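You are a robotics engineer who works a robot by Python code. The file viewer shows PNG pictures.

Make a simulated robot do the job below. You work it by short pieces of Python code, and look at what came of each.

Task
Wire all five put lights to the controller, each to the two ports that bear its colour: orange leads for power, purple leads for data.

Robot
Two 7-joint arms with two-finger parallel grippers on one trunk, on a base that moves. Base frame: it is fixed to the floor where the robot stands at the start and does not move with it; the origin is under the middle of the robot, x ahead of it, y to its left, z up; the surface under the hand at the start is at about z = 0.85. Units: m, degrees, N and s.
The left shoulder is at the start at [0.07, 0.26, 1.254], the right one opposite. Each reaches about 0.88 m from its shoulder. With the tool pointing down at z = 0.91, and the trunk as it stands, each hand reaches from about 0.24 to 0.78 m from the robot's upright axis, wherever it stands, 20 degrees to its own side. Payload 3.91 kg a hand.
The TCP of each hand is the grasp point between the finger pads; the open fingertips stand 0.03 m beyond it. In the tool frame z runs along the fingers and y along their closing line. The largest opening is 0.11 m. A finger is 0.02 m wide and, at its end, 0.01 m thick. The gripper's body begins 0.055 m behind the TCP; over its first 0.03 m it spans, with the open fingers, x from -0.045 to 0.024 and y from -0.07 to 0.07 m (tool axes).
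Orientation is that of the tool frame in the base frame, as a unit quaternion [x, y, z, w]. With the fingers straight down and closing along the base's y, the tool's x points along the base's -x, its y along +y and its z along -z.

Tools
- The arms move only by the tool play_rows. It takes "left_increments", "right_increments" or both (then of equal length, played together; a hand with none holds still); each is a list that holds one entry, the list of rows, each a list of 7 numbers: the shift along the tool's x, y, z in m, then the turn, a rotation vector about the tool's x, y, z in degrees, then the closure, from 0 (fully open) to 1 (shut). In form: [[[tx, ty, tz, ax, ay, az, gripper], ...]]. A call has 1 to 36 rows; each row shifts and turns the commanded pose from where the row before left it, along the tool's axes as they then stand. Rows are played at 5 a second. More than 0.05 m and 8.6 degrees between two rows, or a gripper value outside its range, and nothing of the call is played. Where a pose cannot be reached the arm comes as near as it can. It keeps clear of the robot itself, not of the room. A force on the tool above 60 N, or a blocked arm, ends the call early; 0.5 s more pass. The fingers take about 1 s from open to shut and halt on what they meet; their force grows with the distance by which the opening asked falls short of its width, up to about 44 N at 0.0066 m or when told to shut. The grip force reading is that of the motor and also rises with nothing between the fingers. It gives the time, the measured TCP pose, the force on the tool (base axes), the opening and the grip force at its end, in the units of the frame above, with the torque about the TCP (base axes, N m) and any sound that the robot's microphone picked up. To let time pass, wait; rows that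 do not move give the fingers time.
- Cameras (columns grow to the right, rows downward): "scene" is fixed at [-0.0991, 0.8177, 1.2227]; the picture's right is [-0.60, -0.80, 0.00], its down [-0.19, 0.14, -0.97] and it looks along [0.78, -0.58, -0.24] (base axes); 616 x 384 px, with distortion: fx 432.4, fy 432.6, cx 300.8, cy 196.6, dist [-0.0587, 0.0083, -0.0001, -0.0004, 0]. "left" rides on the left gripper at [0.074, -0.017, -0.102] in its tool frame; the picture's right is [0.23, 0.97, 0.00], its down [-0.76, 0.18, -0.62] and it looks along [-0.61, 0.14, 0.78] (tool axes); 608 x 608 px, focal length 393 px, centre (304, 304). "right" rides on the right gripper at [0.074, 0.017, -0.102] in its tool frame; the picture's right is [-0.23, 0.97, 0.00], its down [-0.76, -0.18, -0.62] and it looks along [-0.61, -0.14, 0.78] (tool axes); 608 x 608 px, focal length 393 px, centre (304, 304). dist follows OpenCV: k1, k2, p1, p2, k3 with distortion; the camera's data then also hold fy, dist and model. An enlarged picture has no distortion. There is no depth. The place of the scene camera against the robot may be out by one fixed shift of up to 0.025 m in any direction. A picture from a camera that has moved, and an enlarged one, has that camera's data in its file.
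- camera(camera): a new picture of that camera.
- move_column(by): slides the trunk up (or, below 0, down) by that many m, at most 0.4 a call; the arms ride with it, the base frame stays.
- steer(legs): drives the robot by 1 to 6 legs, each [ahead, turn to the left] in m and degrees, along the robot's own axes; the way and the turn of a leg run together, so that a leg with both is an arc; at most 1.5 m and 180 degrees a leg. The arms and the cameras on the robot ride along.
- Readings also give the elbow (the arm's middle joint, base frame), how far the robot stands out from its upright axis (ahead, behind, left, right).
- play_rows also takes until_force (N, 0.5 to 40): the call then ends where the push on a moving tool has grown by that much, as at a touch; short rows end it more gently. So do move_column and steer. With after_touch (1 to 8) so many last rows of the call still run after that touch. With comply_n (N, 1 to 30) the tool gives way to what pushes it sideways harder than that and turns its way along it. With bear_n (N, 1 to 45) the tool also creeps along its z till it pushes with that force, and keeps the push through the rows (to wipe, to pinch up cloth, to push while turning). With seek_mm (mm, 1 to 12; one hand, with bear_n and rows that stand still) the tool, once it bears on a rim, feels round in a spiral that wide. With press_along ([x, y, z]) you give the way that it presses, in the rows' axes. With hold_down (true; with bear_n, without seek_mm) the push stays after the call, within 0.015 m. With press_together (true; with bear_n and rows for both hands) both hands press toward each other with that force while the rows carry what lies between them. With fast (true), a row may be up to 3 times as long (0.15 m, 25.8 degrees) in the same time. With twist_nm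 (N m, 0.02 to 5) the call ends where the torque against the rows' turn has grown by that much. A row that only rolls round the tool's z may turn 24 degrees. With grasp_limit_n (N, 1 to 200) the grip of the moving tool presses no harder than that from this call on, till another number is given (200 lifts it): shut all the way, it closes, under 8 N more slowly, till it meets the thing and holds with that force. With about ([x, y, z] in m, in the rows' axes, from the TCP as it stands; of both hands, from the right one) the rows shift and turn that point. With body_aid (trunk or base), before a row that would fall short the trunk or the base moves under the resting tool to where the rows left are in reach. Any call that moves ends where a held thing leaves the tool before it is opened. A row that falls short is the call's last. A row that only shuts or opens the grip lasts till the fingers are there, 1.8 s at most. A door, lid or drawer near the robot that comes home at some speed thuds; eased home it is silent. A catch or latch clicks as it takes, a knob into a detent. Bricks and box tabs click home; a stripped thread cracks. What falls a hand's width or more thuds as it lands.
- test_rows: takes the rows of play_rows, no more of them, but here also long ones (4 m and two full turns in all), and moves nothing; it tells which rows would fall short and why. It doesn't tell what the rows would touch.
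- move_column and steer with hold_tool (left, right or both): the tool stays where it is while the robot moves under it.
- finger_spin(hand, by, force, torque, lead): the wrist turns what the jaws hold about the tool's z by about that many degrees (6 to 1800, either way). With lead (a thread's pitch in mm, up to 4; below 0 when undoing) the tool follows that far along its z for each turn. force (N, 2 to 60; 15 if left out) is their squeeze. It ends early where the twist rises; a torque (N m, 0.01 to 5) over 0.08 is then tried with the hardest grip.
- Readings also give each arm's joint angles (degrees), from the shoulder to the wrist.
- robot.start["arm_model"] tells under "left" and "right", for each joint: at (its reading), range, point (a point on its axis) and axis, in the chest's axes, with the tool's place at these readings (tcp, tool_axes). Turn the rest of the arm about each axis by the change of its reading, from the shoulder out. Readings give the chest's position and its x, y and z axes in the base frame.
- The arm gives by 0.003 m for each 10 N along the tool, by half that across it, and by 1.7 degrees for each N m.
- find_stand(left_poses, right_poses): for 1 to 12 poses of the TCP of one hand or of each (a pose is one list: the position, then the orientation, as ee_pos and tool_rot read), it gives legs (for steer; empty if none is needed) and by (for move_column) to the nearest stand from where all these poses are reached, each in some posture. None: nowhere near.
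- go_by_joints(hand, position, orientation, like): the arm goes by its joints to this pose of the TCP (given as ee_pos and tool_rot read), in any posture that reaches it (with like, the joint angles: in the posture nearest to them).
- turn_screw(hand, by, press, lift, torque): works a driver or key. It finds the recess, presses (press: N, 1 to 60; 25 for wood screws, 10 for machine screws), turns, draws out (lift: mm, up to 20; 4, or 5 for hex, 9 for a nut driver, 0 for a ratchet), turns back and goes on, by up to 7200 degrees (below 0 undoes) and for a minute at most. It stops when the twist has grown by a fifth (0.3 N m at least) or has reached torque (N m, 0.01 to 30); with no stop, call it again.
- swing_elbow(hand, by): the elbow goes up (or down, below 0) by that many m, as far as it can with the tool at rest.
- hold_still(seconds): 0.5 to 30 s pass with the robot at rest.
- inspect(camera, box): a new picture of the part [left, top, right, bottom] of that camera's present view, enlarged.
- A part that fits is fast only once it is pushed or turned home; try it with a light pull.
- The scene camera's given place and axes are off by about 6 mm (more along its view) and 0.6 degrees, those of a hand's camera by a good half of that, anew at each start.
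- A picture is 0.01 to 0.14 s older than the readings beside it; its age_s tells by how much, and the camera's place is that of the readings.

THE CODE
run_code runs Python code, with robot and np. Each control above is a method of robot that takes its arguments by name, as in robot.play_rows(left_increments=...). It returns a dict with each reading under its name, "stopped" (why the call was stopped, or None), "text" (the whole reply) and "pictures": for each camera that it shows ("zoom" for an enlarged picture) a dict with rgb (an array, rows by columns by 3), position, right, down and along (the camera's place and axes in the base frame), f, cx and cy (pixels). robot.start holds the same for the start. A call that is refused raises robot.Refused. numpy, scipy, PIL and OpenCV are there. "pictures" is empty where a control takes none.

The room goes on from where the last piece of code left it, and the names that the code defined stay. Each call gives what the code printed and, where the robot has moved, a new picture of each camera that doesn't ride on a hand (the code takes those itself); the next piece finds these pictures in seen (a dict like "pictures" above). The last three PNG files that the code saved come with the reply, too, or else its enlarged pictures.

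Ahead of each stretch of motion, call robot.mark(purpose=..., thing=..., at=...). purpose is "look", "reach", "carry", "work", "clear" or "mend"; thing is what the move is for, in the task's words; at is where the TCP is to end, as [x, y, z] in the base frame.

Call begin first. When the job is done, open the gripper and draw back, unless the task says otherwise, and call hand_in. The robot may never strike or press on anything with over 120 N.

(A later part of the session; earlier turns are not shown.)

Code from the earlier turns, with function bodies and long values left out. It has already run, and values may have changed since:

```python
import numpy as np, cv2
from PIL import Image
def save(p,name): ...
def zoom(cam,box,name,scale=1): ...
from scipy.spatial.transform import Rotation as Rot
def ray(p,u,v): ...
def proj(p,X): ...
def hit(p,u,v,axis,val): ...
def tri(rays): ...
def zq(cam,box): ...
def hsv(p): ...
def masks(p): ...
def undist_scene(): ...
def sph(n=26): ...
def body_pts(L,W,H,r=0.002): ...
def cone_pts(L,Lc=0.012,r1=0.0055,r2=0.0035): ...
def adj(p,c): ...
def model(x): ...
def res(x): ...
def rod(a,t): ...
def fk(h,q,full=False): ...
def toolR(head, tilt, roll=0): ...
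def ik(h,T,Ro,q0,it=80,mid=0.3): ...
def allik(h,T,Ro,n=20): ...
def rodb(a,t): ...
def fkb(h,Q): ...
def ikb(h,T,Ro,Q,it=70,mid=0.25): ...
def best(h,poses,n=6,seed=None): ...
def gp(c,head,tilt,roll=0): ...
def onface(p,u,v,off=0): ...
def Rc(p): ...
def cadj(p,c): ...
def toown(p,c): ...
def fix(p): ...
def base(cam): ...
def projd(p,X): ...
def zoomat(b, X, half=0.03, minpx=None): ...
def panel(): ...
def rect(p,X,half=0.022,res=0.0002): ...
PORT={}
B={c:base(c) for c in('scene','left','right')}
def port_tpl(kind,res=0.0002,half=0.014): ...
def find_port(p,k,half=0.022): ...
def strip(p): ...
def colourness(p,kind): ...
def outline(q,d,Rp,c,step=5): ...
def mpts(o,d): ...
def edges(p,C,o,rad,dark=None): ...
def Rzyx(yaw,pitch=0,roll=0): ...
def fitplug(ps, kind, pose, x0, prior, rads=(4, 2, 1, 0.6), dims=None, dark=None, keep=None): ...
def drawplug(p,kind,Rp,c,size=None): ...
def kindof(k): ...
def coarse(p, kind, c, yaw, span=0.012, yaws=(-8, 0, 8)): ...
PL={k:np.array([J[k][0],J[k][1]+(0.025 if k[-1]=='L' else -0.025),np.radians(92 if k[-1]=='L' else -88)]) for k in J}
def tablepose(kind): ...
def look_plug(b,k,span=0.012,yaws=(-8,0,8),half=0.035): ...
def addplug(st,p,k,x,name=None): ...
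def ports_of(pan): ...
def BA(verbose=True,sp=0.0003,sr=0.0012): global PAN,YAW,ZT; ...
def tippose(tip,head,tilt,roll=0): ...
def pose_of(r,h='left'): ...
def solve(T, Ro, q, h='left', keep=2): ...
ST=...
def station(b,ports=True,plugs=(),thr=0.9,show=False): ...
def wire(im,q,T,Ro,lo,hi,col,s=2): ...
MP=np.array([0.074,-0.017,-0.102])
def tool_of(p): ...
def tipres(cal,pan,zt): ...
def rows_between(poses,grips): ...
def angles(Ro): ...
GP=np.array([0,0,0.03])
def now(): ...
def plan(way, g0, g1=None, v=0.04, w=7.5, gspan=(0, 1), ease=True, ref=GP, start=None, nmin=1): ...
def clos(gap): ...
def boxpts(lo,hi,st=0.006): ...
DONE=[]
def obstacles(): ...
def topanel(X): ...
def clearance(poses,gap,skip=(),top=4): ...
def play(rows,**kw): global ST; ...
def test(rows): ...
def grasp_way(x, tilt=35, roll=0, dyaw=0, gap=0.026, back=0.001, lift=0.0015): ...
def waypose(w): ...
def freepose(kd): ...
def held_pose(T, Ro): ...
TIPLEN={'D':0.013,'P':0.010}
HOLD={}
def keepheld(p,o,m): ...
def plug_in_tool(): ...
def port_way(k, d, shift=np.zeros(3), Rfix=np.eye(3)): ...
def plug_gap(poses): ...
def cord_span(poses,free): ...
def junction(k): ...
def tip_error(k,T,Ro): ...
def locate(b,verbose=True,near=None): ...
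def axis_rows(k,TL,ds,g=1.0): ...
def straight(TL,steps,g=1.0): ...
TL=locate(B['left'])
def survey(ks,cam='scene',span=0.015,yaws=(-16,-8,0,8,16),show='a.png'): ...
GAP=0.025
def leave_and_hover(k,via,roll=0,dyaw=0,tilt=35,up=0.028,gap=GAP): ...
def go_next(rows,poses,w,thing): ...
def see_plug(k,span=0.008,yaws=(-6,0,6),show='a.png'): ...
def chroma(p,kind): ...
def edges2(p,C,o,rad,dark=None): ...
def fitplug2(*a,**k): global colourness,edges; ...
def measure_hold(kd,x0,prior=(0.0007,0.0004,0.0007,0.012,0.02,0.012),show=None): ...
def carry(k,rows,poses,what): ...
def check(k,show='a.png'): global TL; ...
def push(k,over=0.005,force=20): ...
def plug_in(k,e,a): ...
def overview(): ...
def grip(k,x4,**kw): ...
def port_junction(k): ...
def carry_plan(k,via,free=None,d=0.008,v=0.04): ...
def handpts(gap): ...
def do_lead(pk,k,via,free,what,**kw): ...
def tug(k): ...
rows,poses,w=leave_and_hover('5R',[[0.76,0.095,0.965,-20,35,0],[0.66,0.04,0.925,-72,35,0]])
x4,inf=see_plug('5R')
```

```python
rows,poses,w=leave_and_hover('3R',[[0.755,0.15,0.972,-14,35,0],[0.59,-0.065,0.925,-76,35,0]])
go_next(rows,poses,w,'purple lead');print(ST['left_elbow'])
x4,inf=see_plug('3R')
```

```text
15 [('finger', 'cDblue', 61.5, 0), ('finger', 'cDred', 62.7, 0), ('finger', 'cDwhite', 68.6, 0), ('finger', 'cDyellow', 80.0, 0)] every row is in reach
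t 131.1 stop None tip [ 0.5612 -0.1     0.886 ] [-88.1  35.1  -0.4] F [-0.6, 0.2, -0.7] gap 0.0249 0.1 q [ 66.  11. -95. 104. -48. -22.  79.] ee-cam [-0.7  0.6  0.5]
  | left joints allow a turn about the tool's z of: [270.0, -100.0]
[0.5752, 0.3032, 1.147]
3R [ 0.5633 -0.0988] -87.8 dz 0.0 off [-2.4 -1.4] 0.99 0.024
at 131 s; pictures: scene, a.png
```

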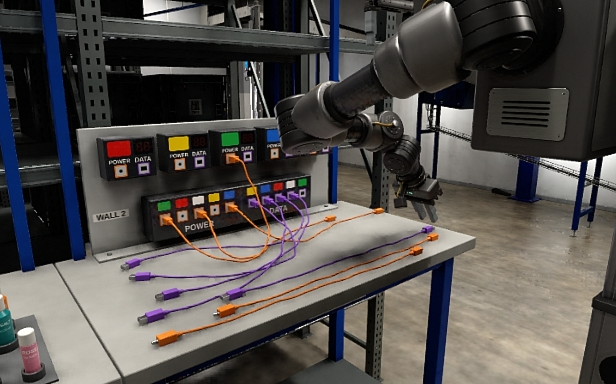

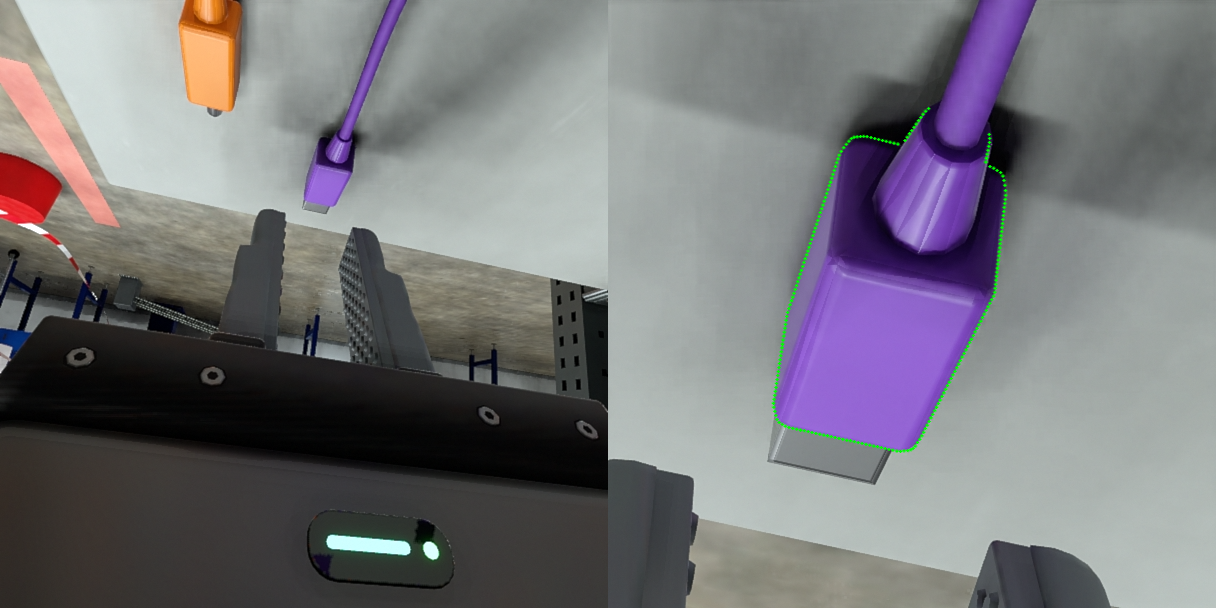

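```python
ok=do_lead('3R','cDgreen',[[0.572,-0.075,0.90,-80,35,0],[0.655,0.025,0.95,-46,35,0],[0.765,0.075,0.945,-8,35,0]],'3L','purple lead, green data port of the controller')
overview()
```

```text
t 132.8 stop None tip [ 0.5644 -0.1022  0.856 ] [-88.   35.    0.3] F [1.0, -0.1, 0.6] gap 0.0136 44.0 q [ 63.  11. -96. 100. -45. -23.  73.] ee-cam [2.7 0.3 0.5]
  | left joints allow a turn about the tool's z of: [270.0, -110.0]
elbow [0.5667, 0.3057, 1.1279]
expect [ 2.8309  0.2    30.1602]
hold [ 1.69  0.3  29.84] [-0.15 -0.54 -0.06] 0.63 0.033 [0.3  0.13 0.57]
14 [('finger', 'cDwhite', 17.2, 13), ('finger', 'ctrl', 24.2, 14), ('shank', 'cDwhite', 25.2, 14), ('shank', 'ctrl', 41.2, 14)] tip gap 8.0 span 0.54 every row is in reach
t 136.1 stop None tip [0.8417 0.0818 0.9246] [ 2.  34.3  0. ] F [-0.6, 1.3, -0.7] gap 0.0136 44.1 q [ 77.  11. -92.  76. -65. -42. 148.] ee-cam [ 3.1  0.8 -0.3]
  | left joints allow a turn about the tool's z of: [350.0, -200.0]
hold [ 1.53  0.36 30.2 ] [-0.18 -0.57 -0.15] 0.59 0.023 [0.26 0.11 0.5 ]
locate {'cDblue': (43, 0.03), 'cDred': (46, 0.06), 'cDwhite': (9, 0.05), 'cDgreen': (17, 0.03)} dT [-1.15  0.8  -1.32] dR [-0.01  0.02  0.03] band -0.01
tip against port [-8.01  2.04 -0.47] [-0.11  0.16  0.17]
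t 138.7 stop None tip [0.8623 0.0807 0.9239] [ 1.5 33.8  0.1] F [-11.5, 0.4, 1.1] gap 0.0136 43.7 q [ 78.   9. -93.  70. -61. -38. 143.] ee-cam [ 0.3  0.4 -1.3]
  | left joints allow a turn about the tool's z of: [350.0, -190.0]
  | heard: snap
hold [ 1.46  0.39 30.35] [-0.07 -0.65 -0.08] 0.6 0.028 [0.23 0.1  0.44]
locate {'cDblue': (39, 0.04), 'cDred': (45, 0.07), 'cDwhite': (33, 0.03), 'cDgreen': (11, 0.06)} dT [-0.24  0.66 -0.16] dR [ 0.07 -0.   -0.  ] band -0.03
tip against port [13.56 -0.02 -0.19] [ 0.06  0.57 -0.29]
t 139.6 stop None tip [0.8616 0.081  0.9231] [ 1.6 34.7  0. ] F [6.3, 1.0, -0.8] gap 0.0136 43.7 q [ 78.  10. -93.  71. -61. -40. 144.] ee-cam [-0.1  0.4 -1.5]
  | left joints allow a turn about the tool's z of: [350.0, -200.0]
hold [ 1.37  0.43 30.52] [-0.04 -0.75 -0.06] 0.6 0.028 [0.24 0.11 0.46]
locate {'cDblue': (39, 0.04), 'cDred': (45, 0.07), 'cDwhite': (33, 0.04), 'cDgreen': (11, 0.02)} dT [0.28 0.21 0.38] dR [ 0.02 -0.02  0.01] band -0.02
tip against port [13.52 -0.03 -0.07] [ 0.01 -0.47 -0.11]
pull 6.3 N; depth 13.6 -> 13.5 holds
b (385, 616, 3) 724.4 361.4 79.0
at 140 s; pictures: scene, a.png, r.png, b.png
```

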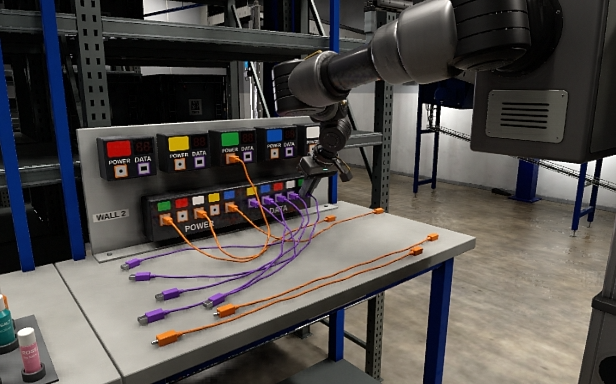

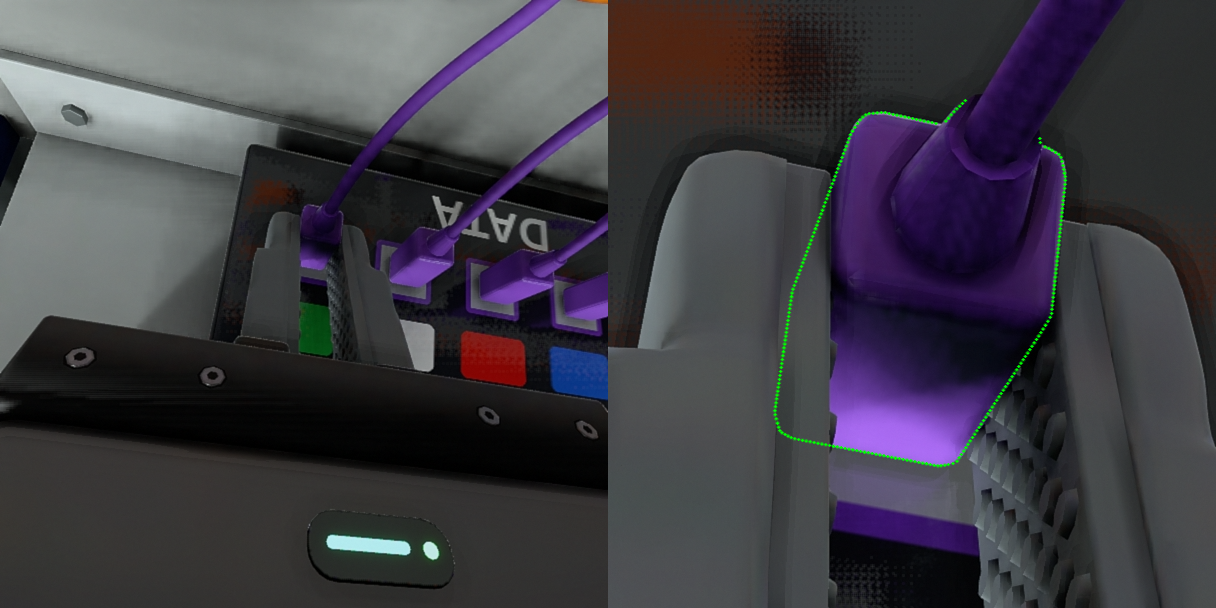

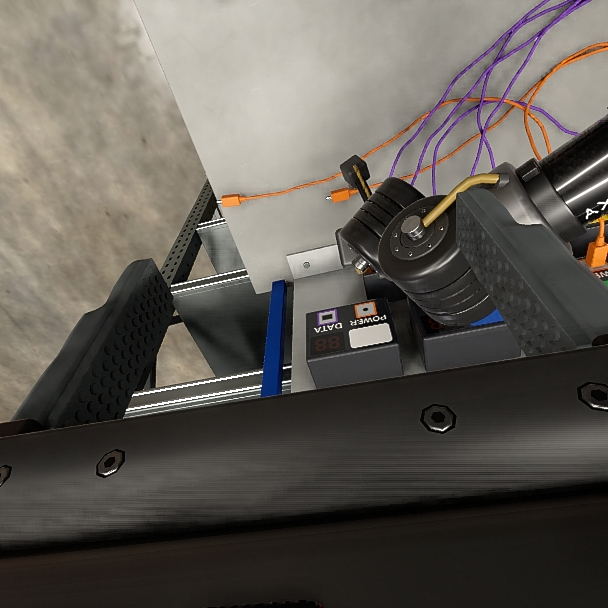

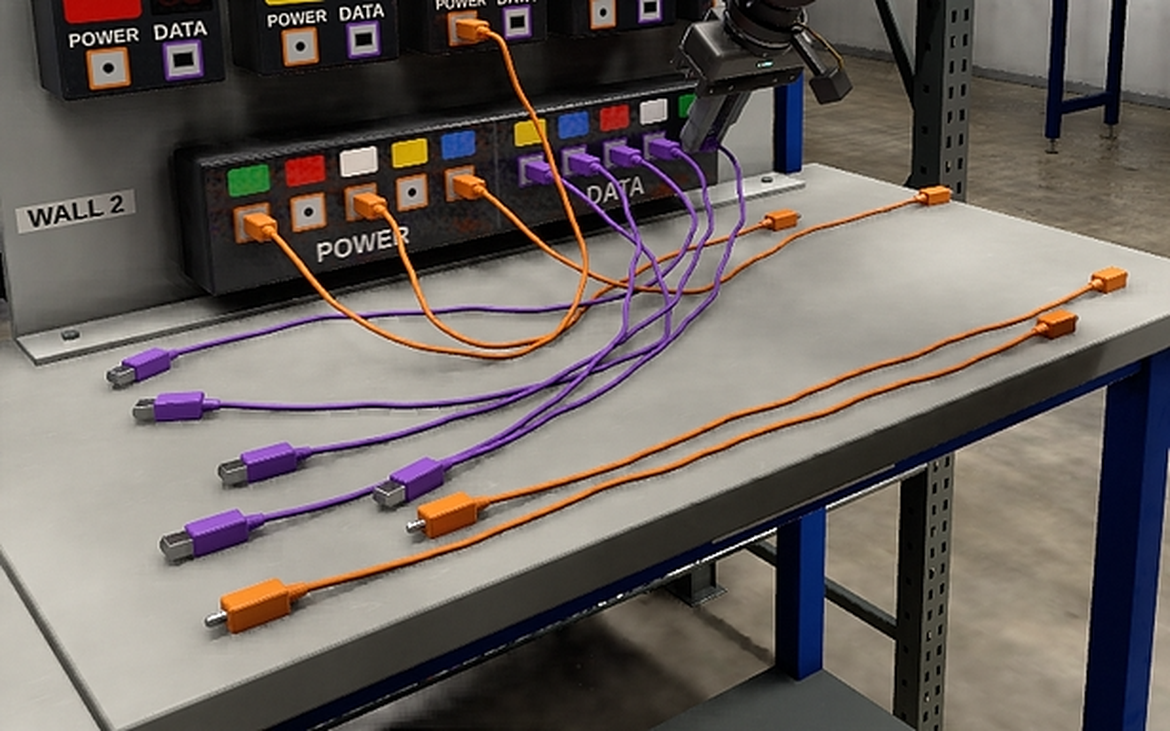

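```python
zoom('right',[300,150,400,250],'a',1.4)
survey(['9R'],'scene',show='b.png')
for tl in(15,20,25):
    for ro,dy in((0,0),(0,6),(4,6),(8,6)):
        w=grasp_way(PL['9R'],tl,ro,dy,0.022,back=0.003,lift=0.005);print(tl,ro,dy,w[:3],clearance([waypose(w)],0.022,skip=('table',),top=3))
```

```text
a (608, 608, 3) 2389.1 24.3 936.3
9R [0.8014 0.0367] -89.8 moved [ 1.1 -1. ] 0.71 0.154
15 0 0 [0.8004 0.0367 0.856 ] [('body', 'cDgreen', 1.1, 0), ('shank', 'cDgreen', 8.5, 0), ('body', 'ctrl', 15.9, 0)]
15 0 6 [0.8004 0.0367 0.856 ] [('body', 'cDgreen', 1.1, 0), ('shank', 'cDgreen', 11.4, 0), ('body', 'ctrl', 16.4, 0)]
15 4 6 [0.8003 0.0368 0.8574] [('body', 'cDgreen', 5.4, 0), ('shank', 'cDgreen', 15.9, 0), ('body', 'ctrl', 22.8, 0)]
15 8 6 [0.8001 0.0369 0.8586] [('body', 'cDgreen', 10.3, 0), ('shank', 'cDgreen', 19.8, 0), ('body', 'cDwhite', 29.2, 0)]
20 0 0 [0.8004 0.0366 0.8568] [('body', 'cDgreen', -0.3, 0), ('shank', 'cDgreen', 7.9, 0), ('body', 'ctrl', 15.8, 0)]
20 0 6 [0.8004 0.0366 0.8568] [('body', 'cDgreen', -0.3, 0), ('shank', 'cDgreen', 11.4, 0), ('body', 'ctrl', 16.8, 0)]
20 4 6 [0.8003 0.0366 0.8582] [('body', 'cDgreen', 4.1, 0), ('shank', 'cDgreen', 15.6, 0), ('body', 'cDwhite', 20.2, 0)]
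20 8 6 [0.8    0.0356 0.8594] [('body', 'cDgreen', 8.1, 0), ('shank', 'cDgreen', 19.3, 0), ('body', 'cDwhite', 23.2, 0)]
25 0 0 [0.8004 0.0361 0.8576] [('body', 'cDgreen', -1.2, 0), ('shank', 'cDgreen', 7.9, 0), ('body', 'cDwhite', 15.5, 0)]
25 0 6 [0.8004 0.0361 0.8576] [('body', 'cDgreen', -0.3, 0), ('body', 'cDwhite', 10.2, 0), ('shank', 'cDgreen', 11.5, 0)]
25 4 6 [0.8002 0.0354 0.8589] [('body', 'cDgreen', 3.1, 0), ('body', 'cDwhite', 13.6, 0), ('shank', 'cDgreen', 15.7, 0)]
25 8 6 [0.7999 0.0346 0.8602] [('body', 'cDgreen', 6.7, 0), ('body', 'cDwhite', 17.0, 0), ('shank', 'cDgreen', 19.4, 0)]
at 140 s; pictures: a.png, b.png
```

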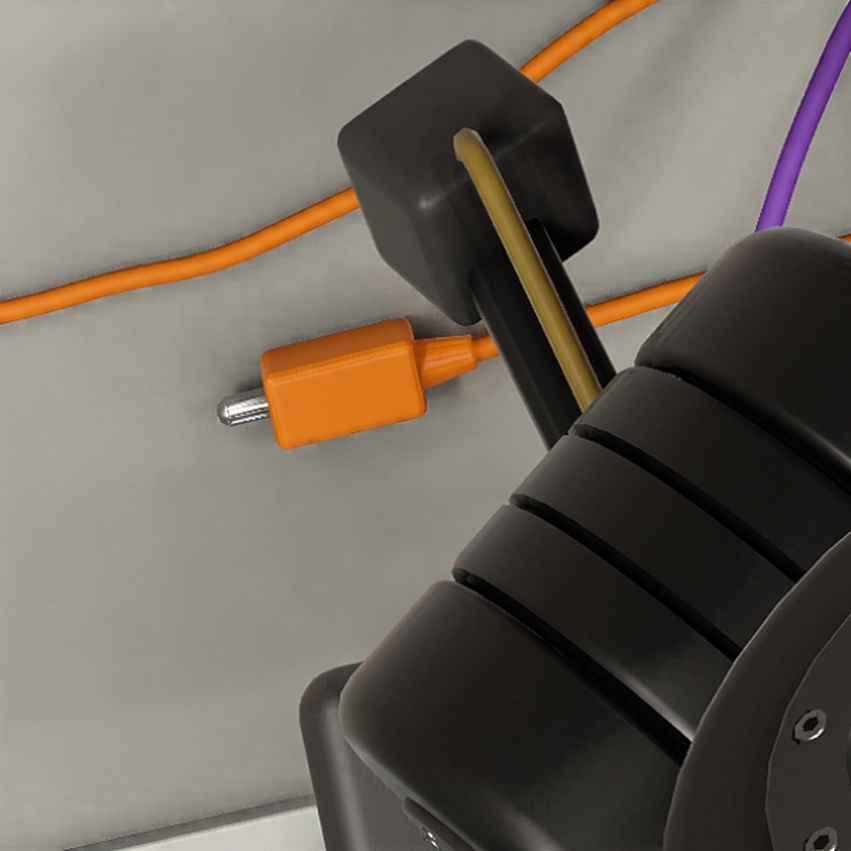

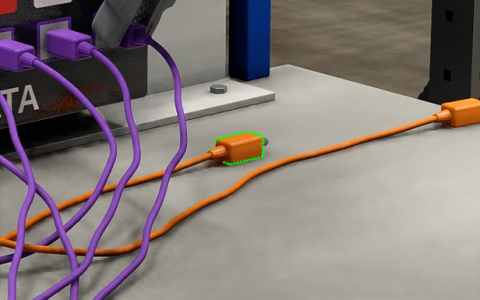

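```python
def test_way(ways):
    poses=[now()]+[waypose(np.array(w_,float)) for w_ in ways];return test(rows_between(poses,[0.8]*len(ways)))
def nominal_port_way(k,tilt,d): 
    n,t,Z=panel();return np.r_[PORT[k]-n*d+[0,0,0.002],1.7,tilt,0]
w=grasp_way(PL['9R'],15,7,5,0.022,back=0.0033,lift=0.002);print(w,clearance([waypose(w)],0.022,skip=('table',)))
wi=nominal_port_way('lPwhite',15,0.013);print(clearance([waypose(wi)],0.015))
print(test_way([[0.79,0.06,0.96,-30,22,0],w+[0,0,0.03,0,0,0],w,w+[-0.01,0,0.06,10,0,0],[0.79,0.04,1.0,-30,15,0],nominal_port_way('lPwhite',15,0.06),wi]))
for k in('lDwhite','lDblue'): print(k,test_way([[0.75,0.1,1.0,0,35,0],nominal_port_way(k,35,0.08),nominal_port_way(k,35,0.013)]))
print(ST['right_ee_pos'])
```

```text
[  0.8005   0.037    0.8553 -83.3513  15.       7.    ] [('body', 'cDgreen', 5.8, 0), ('shank', 'cDgreen', 18.3, 0), ('body', 'ctrl', 27.3, 0), ('body', 'cDwhite', 28.4, 0)]
[('finger', 'light4', 3.1, 0), ('shank', 'light4', 9.7, 0), ('body', 'light4', 23.3, 0), ('body', 'light3', 23.3, 0)]
every row is in reach
lDwhite every row is in reach
lDblue every row is in reach
[0.6212, 0.0177, 1.3421]
at 140 s; pictures: scene
```

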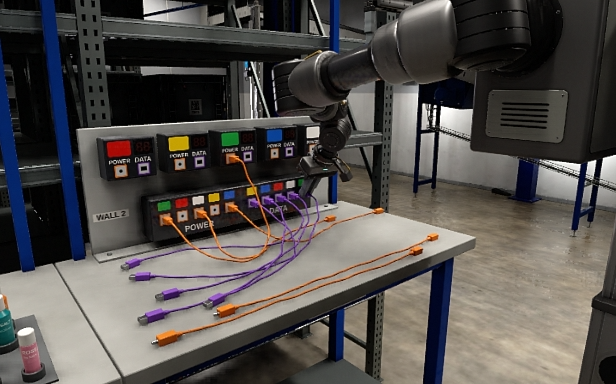

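```python
def leave_and_hover(k,via,roll=0,dyaw=0,tilt=35,up=0.028,gap=GAP,lift=0.0022,shift=(0,0,0)):
    T,Ro=now();a=angles(Ro);tip=T+Ro@GP
    w=grasp_way(PL[k],tilt,roll,dyaw,gap,back=0.0033,lift=lift)+np.r_[shift,0,0,0]
    rows,poses=plan([np.r_[tip-0.028*Ro[:,2]+[-0.004,0,0],a]]+via+[w+[0,0,up,0,0,0]],clos(GAP),clos(gap),v=0.045,w=8,gspan=(0.3,0.7))
    rows=[[0,0,0,0,0,0,clos(GAP)]]+rows
    print(len(rows),clearance(poses[3:],gap,skip=('table',)),test(rows))
    return rows,poses,w
rows,poses,w=leave_and_hover('9R',[[0.795,0.045,0.945,-40,24,4]],roll=7,dyaw=5,tilt=15,gap=0.022,lift=0.002)
go_next(rows,poses,w,'orange lead');print(ST['left_elbow'])
x4,inf=see_plug('9R')
T,Ro=now();p=zoomat(B['scene'],T-Ro[:,2]*0.03,0.07);save(p,'b.png')
```

```text
15 [('shank', 'cDgreen', 17.9, 11), ('finger', 'cDgreen', 22.2, 0), ('body', 'ctrl', 27.6, 11), ('body', 'cDgreen', 33.5, 11)] every row is in reach
t 144.2 stop None tip [0.8006 0.0375 0.883 ] [-83.6  15.    6.8] F [-0.1, -0.4, -0.6] gap 0.0226 0.1 q [  82.    6. -105.   62.  -56.    2.   62.] ee-cam [-1.5 -0.2  1.2]
  | left joints allow a turn about the tool's z of: [260.0, -190.0]
[0.6042, 0.2747, 1.2355]
9R [0.7994 0.0375] -88.4 dz 0.8 off [-0.9 -0.1] 0.82 0.025
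at 144 s; pictures: scene, a.png, b.png
```

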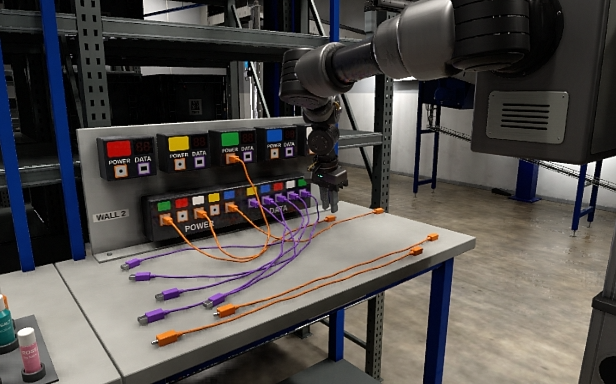

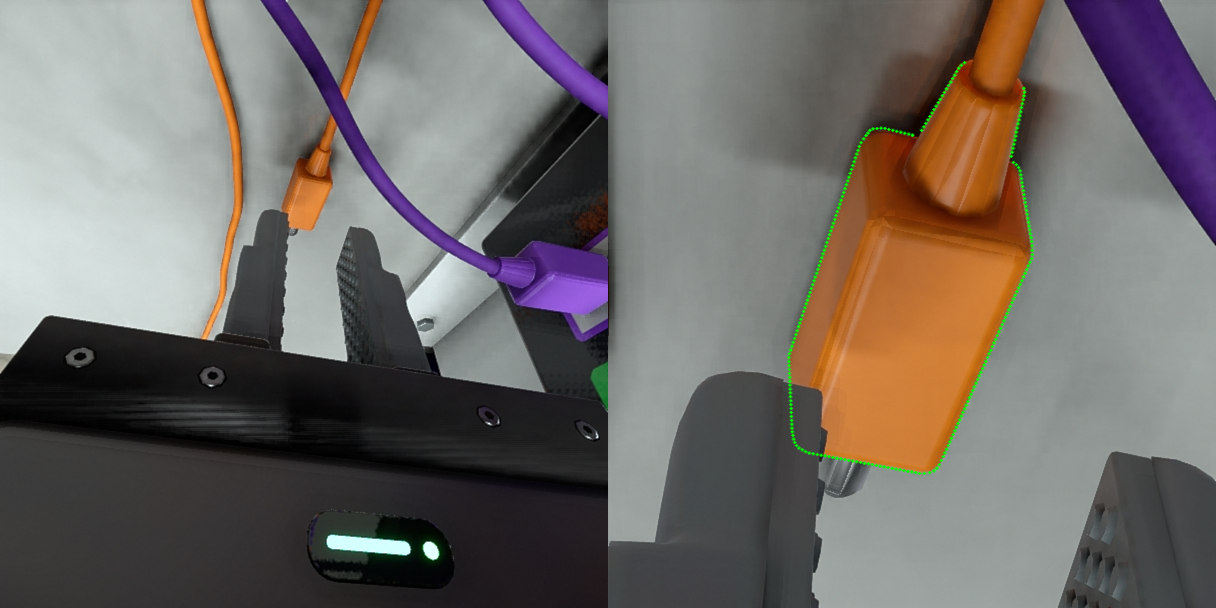

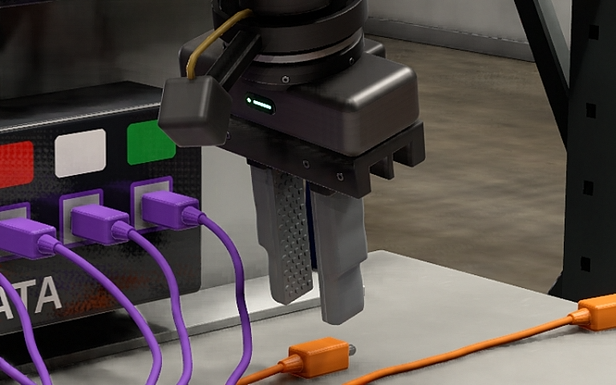

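```python
grip('9R',x4,roll=7,dyaw=4,tilt=15,gap=0.0225,lift=0.002)
rows,poses=carry_plan('lPwhite',[[0.797,0.037,0.905,-80,15,6],[0.795,0.042,0.99,-40,15,3]],'cPwhite')
```

```text
t 146.1 stop None tip [0.7979 0.036  0.857 ] [-84.1  15.    6.8] F [0.2, 0.9, 0.6] gap 0.014 44.1 q [  79.    5. -106.   58.  -53.    1.   59.] ee-cam [-0.7 -0.  -0.3]
  | left joints allow a turn about the tool's z of: [260.0, -210.0]
elbow [0.6032, 0.2694, 1.2232]
expect [ 0.8943  0.2    30.6469]
hold [ 0.49  0.21 32.2 ] [-0.44 -0.08 -2.41] 0.66 0.054 [0.27 0.11 0.52]
14 [('body', 'cDgreen', 7.7, 0), ('finger', 'light4', 21.5, 14), ('shank', 'cDgreen', 23.7, 1), ('shank', 'light4', 28.0, 14)] tip gap 8.0 span 0.413 every row is in reach
at 146 s; pictures: scene, a.png
```

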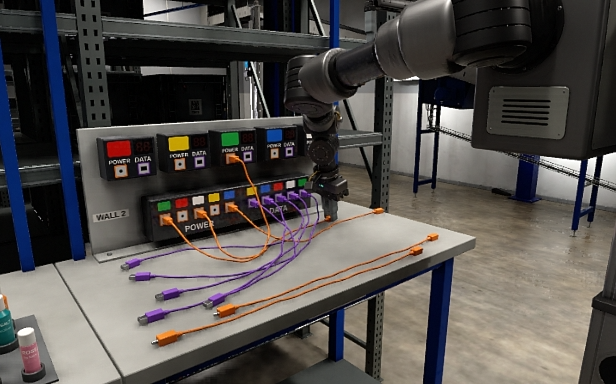

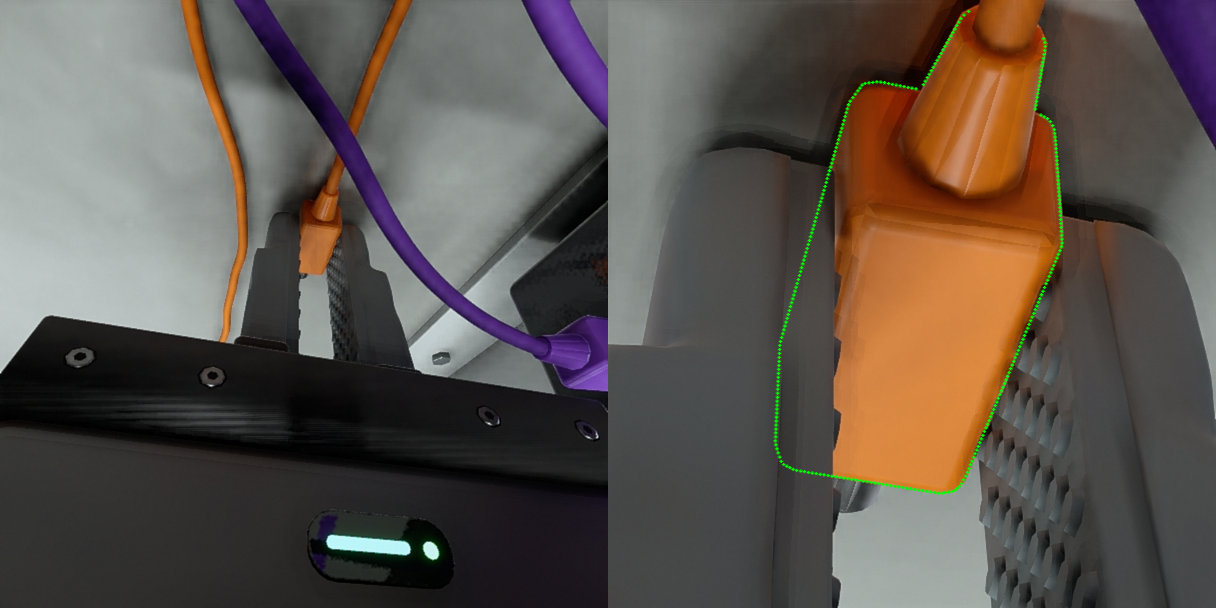

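```python
e,a=carry('lPwhite',rows,poses,'orange lead, power port of the white light');overview()
```

```text
t 149.4 stop None tip [0.8438 0.0423 1.05  ] [ 1.8 14.9  2.6] F [-0.7, -0.3, 0.2] gap 0.014 44.1 q [ 102.   -7. -113.   52.  -72.   10.  152.] ee-cam [ 0.8  0.7 -1.2]
  | left joints allow a turn about the tool's z of: [20.0, -30.0]
hold [ 0.43  0.27 32.41] [-0.79 -0.16 -2.9 ] 0.66 0.064 [0.22 0.1  0.43]
locate {'cDred': (39, 0.09), 'cDwhite': (38, 0.05), 'cDgreen': (25, 0.07), 'lPblue': (76, 0.02), 'lDblue': (76, 0.01), 'lPwhite': (25, 0.01), 'lDwhite': (76, 0.03)} dT [ 0.87 -0.02  0.52] dR [-0.01  0.05  0.02] band -0.06
tip against port [-6.73  0.32  0.31] [-0.32  0.06 -0.62]
b (385, 616, 3) 724.4 361.4 79.0
at 149 s; pictures: scene, a.png, r.png, b.png
```

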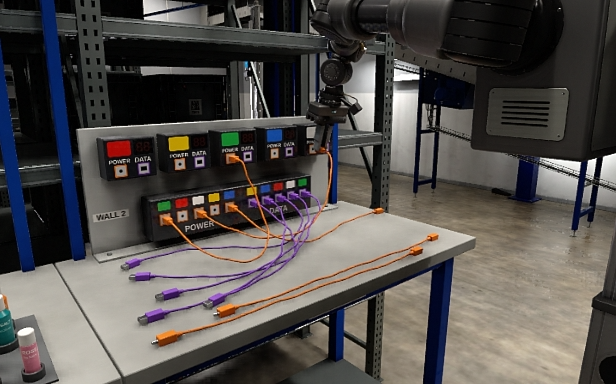

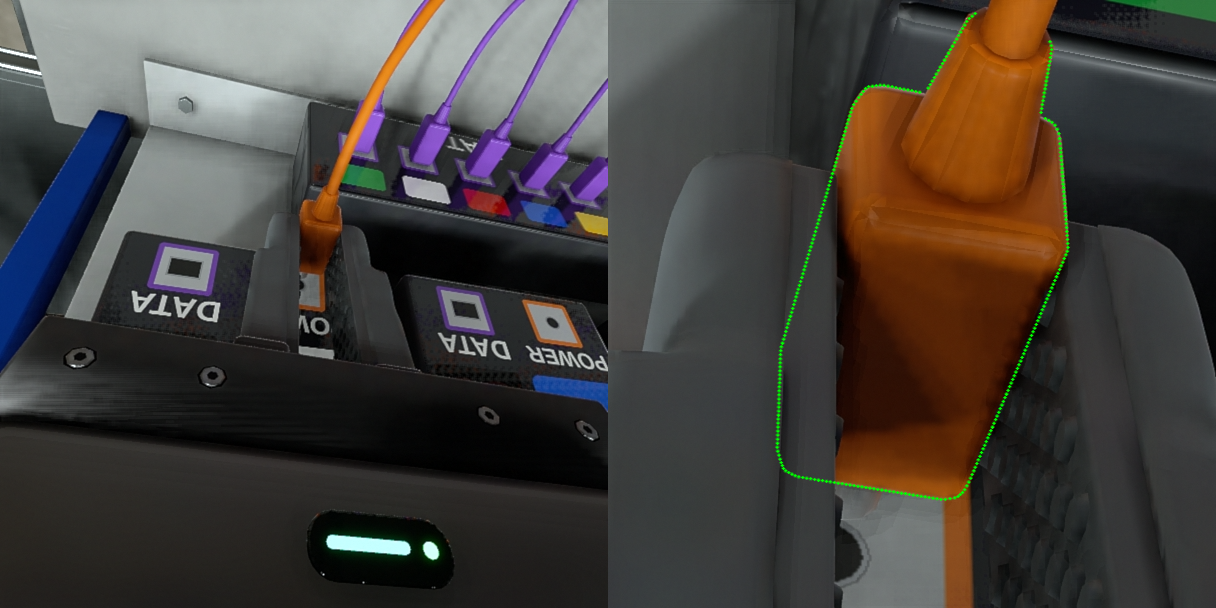

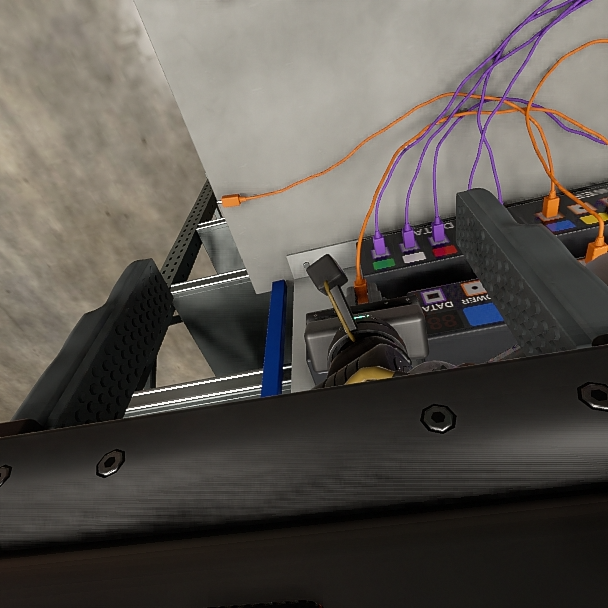

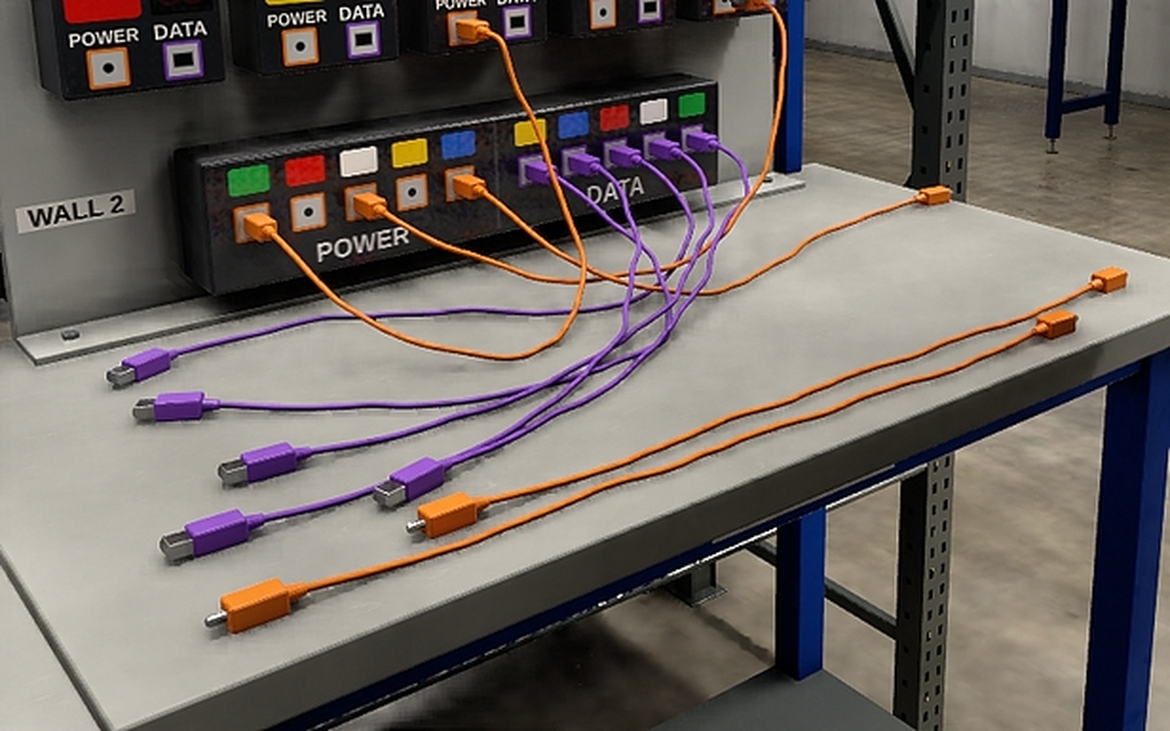

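```python
def scene_check(k,name='a.png'):
    T,Ro=TL;Rp,c=held_pose(T,Ro)(HOLD['x']);p=zoomat(B['scene'],c,0.02);q=fix(p);kd=HOLD['kd']
    x,inf=fitplug2([p],kd,lambda x:(Rp,c+x[0]*q['right']+np.array([0,0,x[1]])),np.zeros(2),np.array([0.002,0.002]),rads=(2,1,0.7),keep=lambda p,o,m:m[:,0]<-0.011)
    print('scene says (right, up)',(x*1000).round(2),inf['n'],inf['med'])
    im=cv2.resize(p['rgb'],None,fx=2,fy=2,interpolation=cv2.INTER_CUBIC);wire(im,q,c,Rp,[-0.014,-0.0075,-0.007],[0.014,0.0075,0.007],(0,255,0));wire(im,q,c,Rp,[0.014,-0.00275,-0.00275],[0.0235,0.00275,0.00275],(255,0,0))
    n,t,Z=panel();wire(im,q,PORT[k],np.c_[n,t,Z],[0,-0.0109,-0.0109],[0,0.0109,0.0109],(0,0,255));Image.fromarray(im).save(name)
scene_check('lPwhite')
```

```text
scene says (right, up) [0.44 0.72] 12 0.042
at 149 s; pictures: a.png
```

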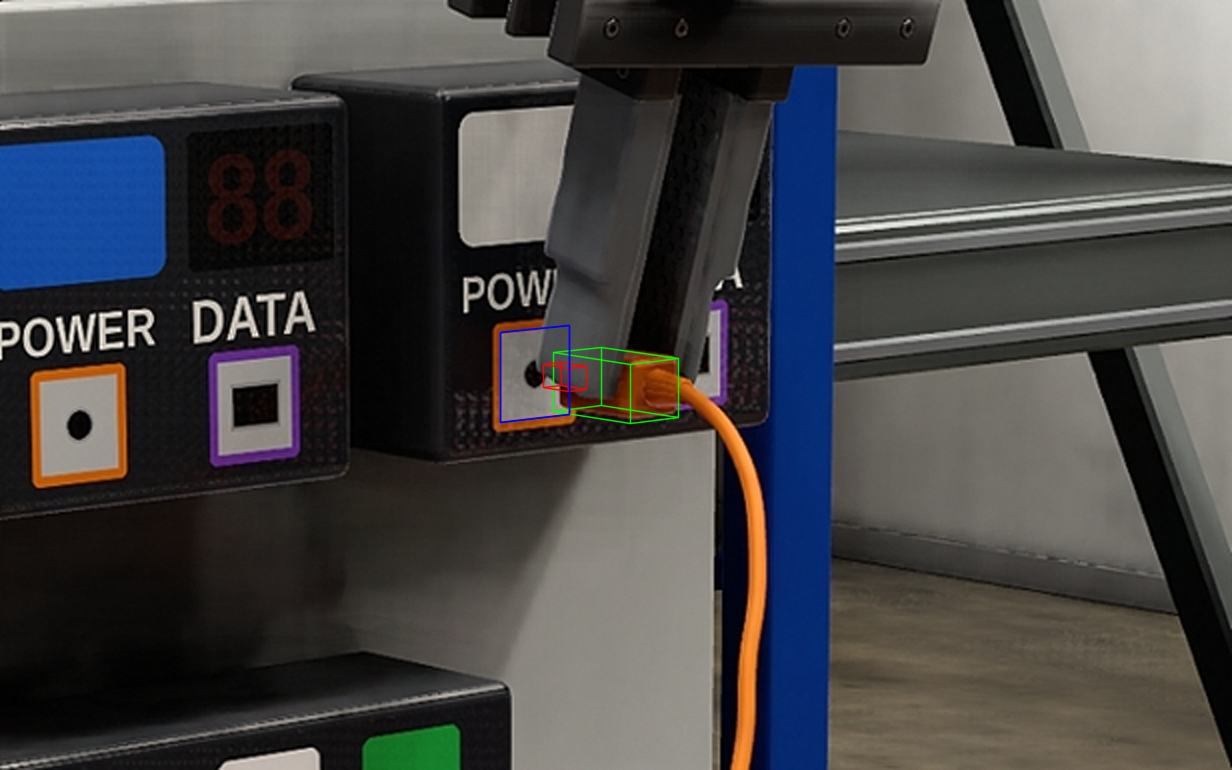

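```python
u=MP-HOLD['x'][:3];HOLD['x'][:3]+=0.0007*u/np.linalg.norm(u)
e,a=tip_error('lPwhite',*TL);print(e*1000)
ok=plug_in('lPwhite',e,a)
survey(['8R'],'right',show='b.png')
```

```text
[-7.2056  0.2206  0.8061]
t 152.7 stop None tip [0.8571 0.0425 1.0493] [ 2.8 14.5  3. ] F [-12.7, 0.1, -0.1] gap 0.0139 44.0 q [ 94. -11. -94.  30. -83.  -6. 133.] ee-cam [-0.  -1.5 -0.4]
  | left joints allow a turn about the tool's z of: [0.0, -40.0]
hold [ 0.48  0.22 32.23] [-0.74 -0.29 -2.71] 0.66 0.054 [0.24 0.1  0.46]
locate {'cDred': (38, 0.09), 'cDwhite': (37, 0.04), 'cDgreen': (21, 0.09), 'lPblue': (76, 0.02), 'lDblue': (76, 0.02), 'lPwhite': (1, 0.02), 'lDwhite': (76, 0.01)} dT [ 0.53 -0.39  0.3 ] dR [ 0.02  0.11 -0.01] band -0.06
tip against port [ 6.08  0.19 -0.54] [0.28 0.38 0.35]
NO SNAP OR SHALLOW
8R [ 0.7713 -0.1299] -96.0 moved [0.9 0.4] 0.92 0.203
at 153 s; pictures: scene, a.png, b.png
```

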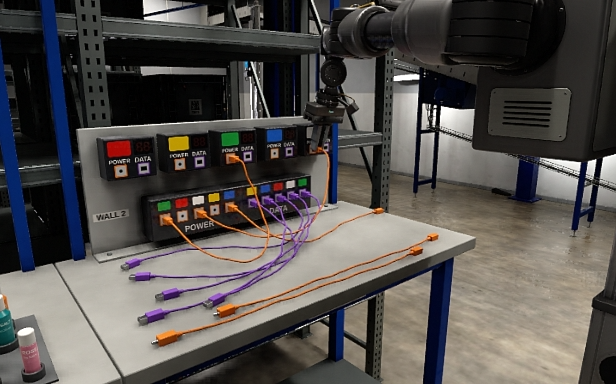

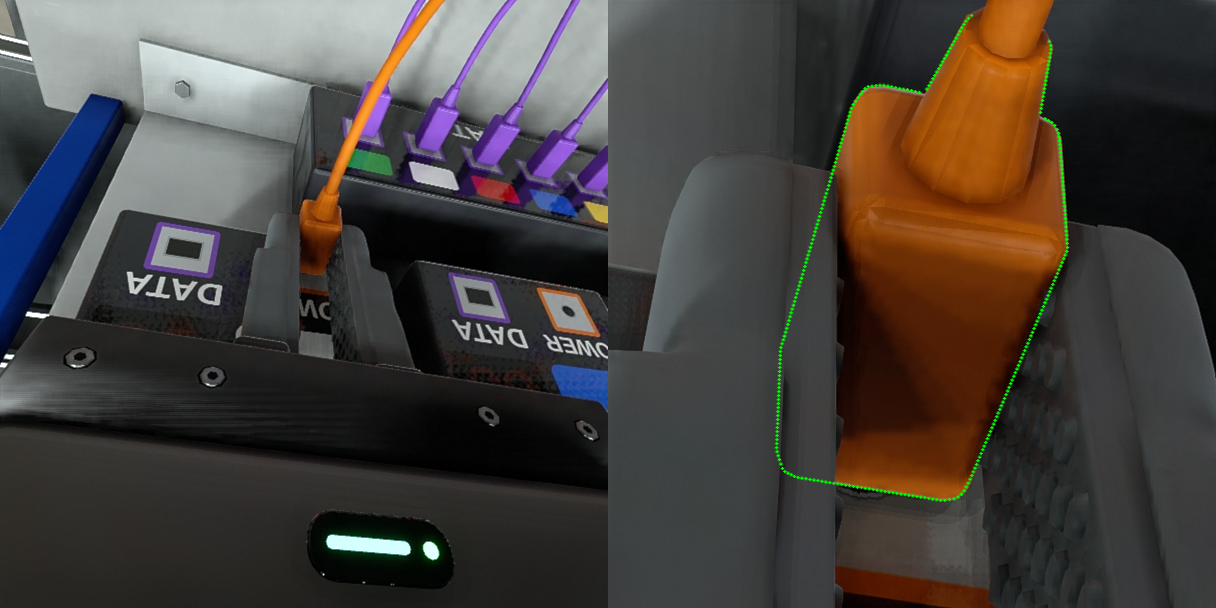

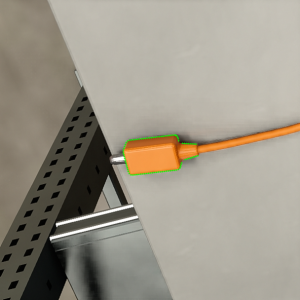

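```python
rows=straight(TL,[0.0015,0.0015,0.0015,0.0015,0,0]);print(test(rows));print(ST['left_elbow'],ST['right_ee_pos'],ST['right_force'],ST['chest position'],ST['left_torque'],ST['left_joint angles'])
B['right']=base('right');save(B['right'],'r.png');zoom('scene',[280,0,560,175],'b',1.6);
```

```text
every row is in reach
[0.5969, 0.1572, 1.3299] [0.6169, 0.0171, 1.3434] [-0.9, 0.6, 1.0] [0.1609, -0.0002, 1.3014] [0.03, 0.34, 0.06] [94.5, -11.1, -93.9, 30.3, -83.2, -5.7, 133.4]
b (385, 616, 3) 916.9 45.9 430.8
at 153 s; pictures: scene, r.png, b.png
```

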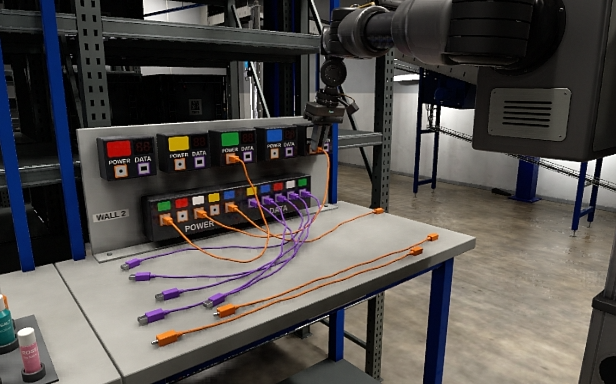

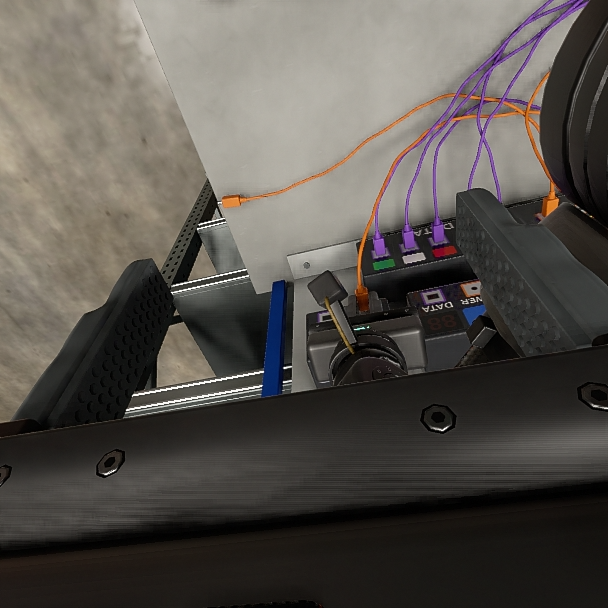

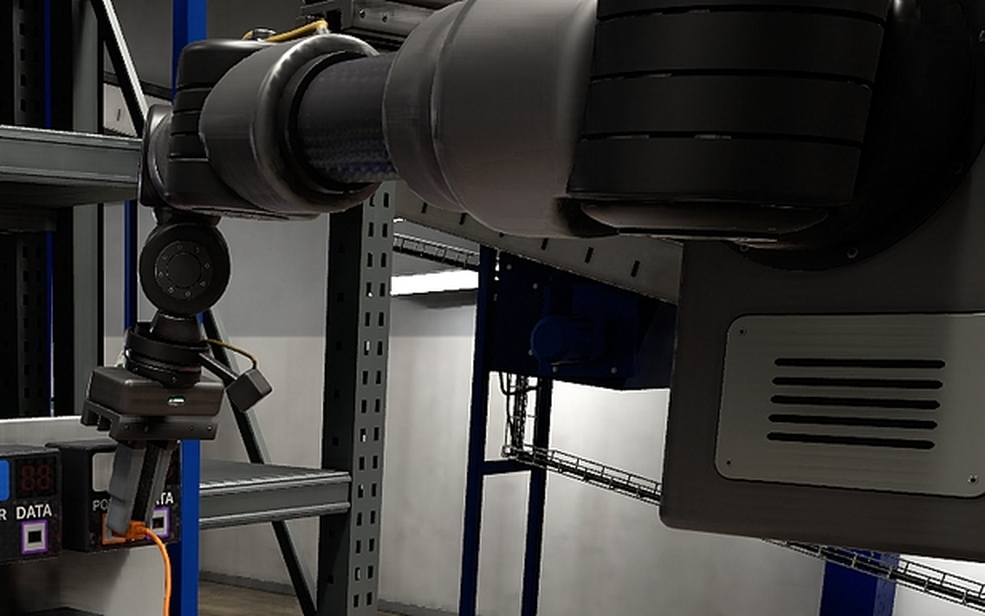

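```python
Tr,Rr=pose_of(ST,'right');dv=Rr.T@np.array([-0.02,-0.12,0.0])
rr=[[*(dv*s).tolist(),0,0,0,0.0] for s in(0.15,0.25,0.25,0.22,0.13)]
print(robot.test_rows(right_increments=[rr])['text'])
```

```text
right hand would fall short: row 2, 3, 5 (row 2: joint 5, 7 at its end (1 is at the shoulder); short by 0.031 m and 0.0 degrees; another posture of the arm reaches the last pose; with body_aid the robot looks for a place from which the rows are in reach)
at 153 s; pictures: scene
```

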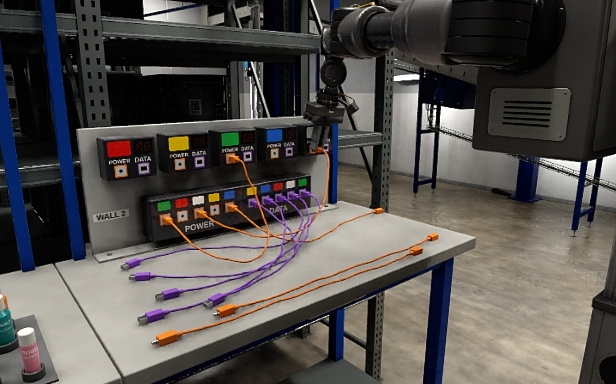

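```python
def rrows(dv,hd,tl,ro=0):
    ss=np.cumsum([0,0.15,0.25,0.25,0.22,0.13]);ps=[(Tr+np.array(dv)*s,Rot.from_euler('ZYX',[hd*s,-tl*s,ro*s],degrees=True).as_matrix()@Rr) for s in ss];return rows_between(ps,[0]*5)
for hd in(-15,0,15):
    for tl,ro in((0,0),(10,0),(0,10),(0,-10),(10,10)):
        print(hd,tl,ro,robot.test_rows(right_increments=[rrows([0.0,-0.12,0],hd,tl,ro)])['text'][:90])
```

```text
-15 0 0 right hand would fall short: row 1, 2, 3, 4, 5 (row 1: joint 5, 7 at its end (1 is at the 
-15 10 0 right hand would fall short: row 1, 2, 3, 4, 5 (row 1: joint 5, 7 at its end (1 is at the 
-15 0 10 right hand would fall short: row 1, 2, 3, 4, 5 (row 1: joint 5, 7 at its end (1 is at the 
-15 0 -10 right hand would fall short: row 1, 2, 3 (row 1: joint 5, 7 at its end (1 is at the should
-15 10 10 right hand would fall short: row 1, 2, 3, 4, 5 (row 1: joint 5, 7 at its end (1 is at the 
0 0 0 every row is in reach
0 10 0 right hand would fall short: row 1, 2, 3, 4 (row 1: joint 5, 7 at its end (1 is at the sho
0 0 10 right hand would fall short: row 1, 2, 3 (row 1: joint 5, 7 at its end (1 is at the should
0 0 -10 every row is in reach
0 10 10 right hand would fall short: row 1, 2, 3, 4, 5 (row 1: joint 5, 7 at its end (1 is at the 
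15 0 0 every row is in reach
15 10 0 every row is in reach
15 0 10 every row is in reach
15 0 -10 every row is in reach
15 10 10 every row is in reach
at 153 s; pictures: scene
```

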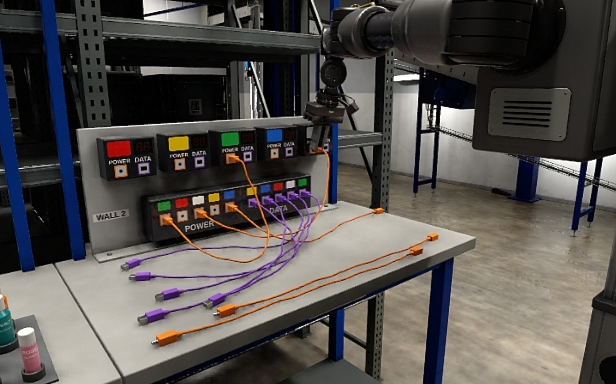

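```python
rr=rrows([0.0,-0.12,0],15,0,10)
robot.mark(purpose='clear',thing='idle right hand, out of the left elbow\'s way',at=(Tr+[0,-0.12,0]).tolist())
ST=robot.play_rows(right_increments=[rr]);print(ST['text'])
now();e,a=check('lPwhite')
```

```text
clock: 154.7
left_ee_pos: [0.8512, 0.0394, 1.0783]
left_tool_rot: [-0.021, 0.991, 0.029, 0.127]
left_force: [-7.8, 0.9, -0.2]
left_torque: [0.05, 0.22, 0.04]
left_finger_gap: 0.0139
left_finger_force: 44.2
left_joint angles: [94.3, -11.1, -94.0, 30.4, -82.8, -6.0, 133.5]
left_elbow: [0.5962, 0.1614, 1.3292]
right_ee_pos: [0.6189, -0.1019, 1.3434]
right_tool_rot: [-0.131, 0.987, 0.088, -0.012]
right_force: [-0.2, 0.4, 0.8]
right_torque: [0.0, 0.04, -0.01]
right_finger_gap: 0.1101
right_finger_force: 0.1
right_joint angles: [139.9, 18.9, -108.1, 99.9, -68.7, 50.2, 161.7]
right_elbow: [0.4786, -0.3556, 1.5814]
right joints allow a turn about the tool's z of: [10.0, -350.0]
trunk travel left (down, up): [-0.814, 0.126]
robot x, y, heading: [0.1603, 0.0027, 0.1]
stands out: [0.719, 0.284, 0.327, 0.423]
chest position: [0.1602, 0.0011, 1.3036]
chest axes: [[1.0, 0.0034, 0.001], [-0.0034, 1.0, -0.0002], [-0.001, 0.0002, 1.0]]
hold [ 0.46  0.26 32.31] [-0.63 -0.42 -2.69] 0.66 0.057 [0.2  0.09 0.39]
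locate {'cDred': (34, 0.09), 'cDwhite': (38, 0.05), 'cDgreen': (20, 0.06), 'lPblue': (57, 0.02), 'lDblue': (76, 0.01), 'lDwhite': (76, 0.02)} dT [ 0.83  0.15 -0.27] dR [ 0.06  0.05 -0.03] band -0.06
tip against port [ 8.13  0.28 -0.54] [0.3  0.01 0.47]
at 155 s; pictures: scene, a.png
```

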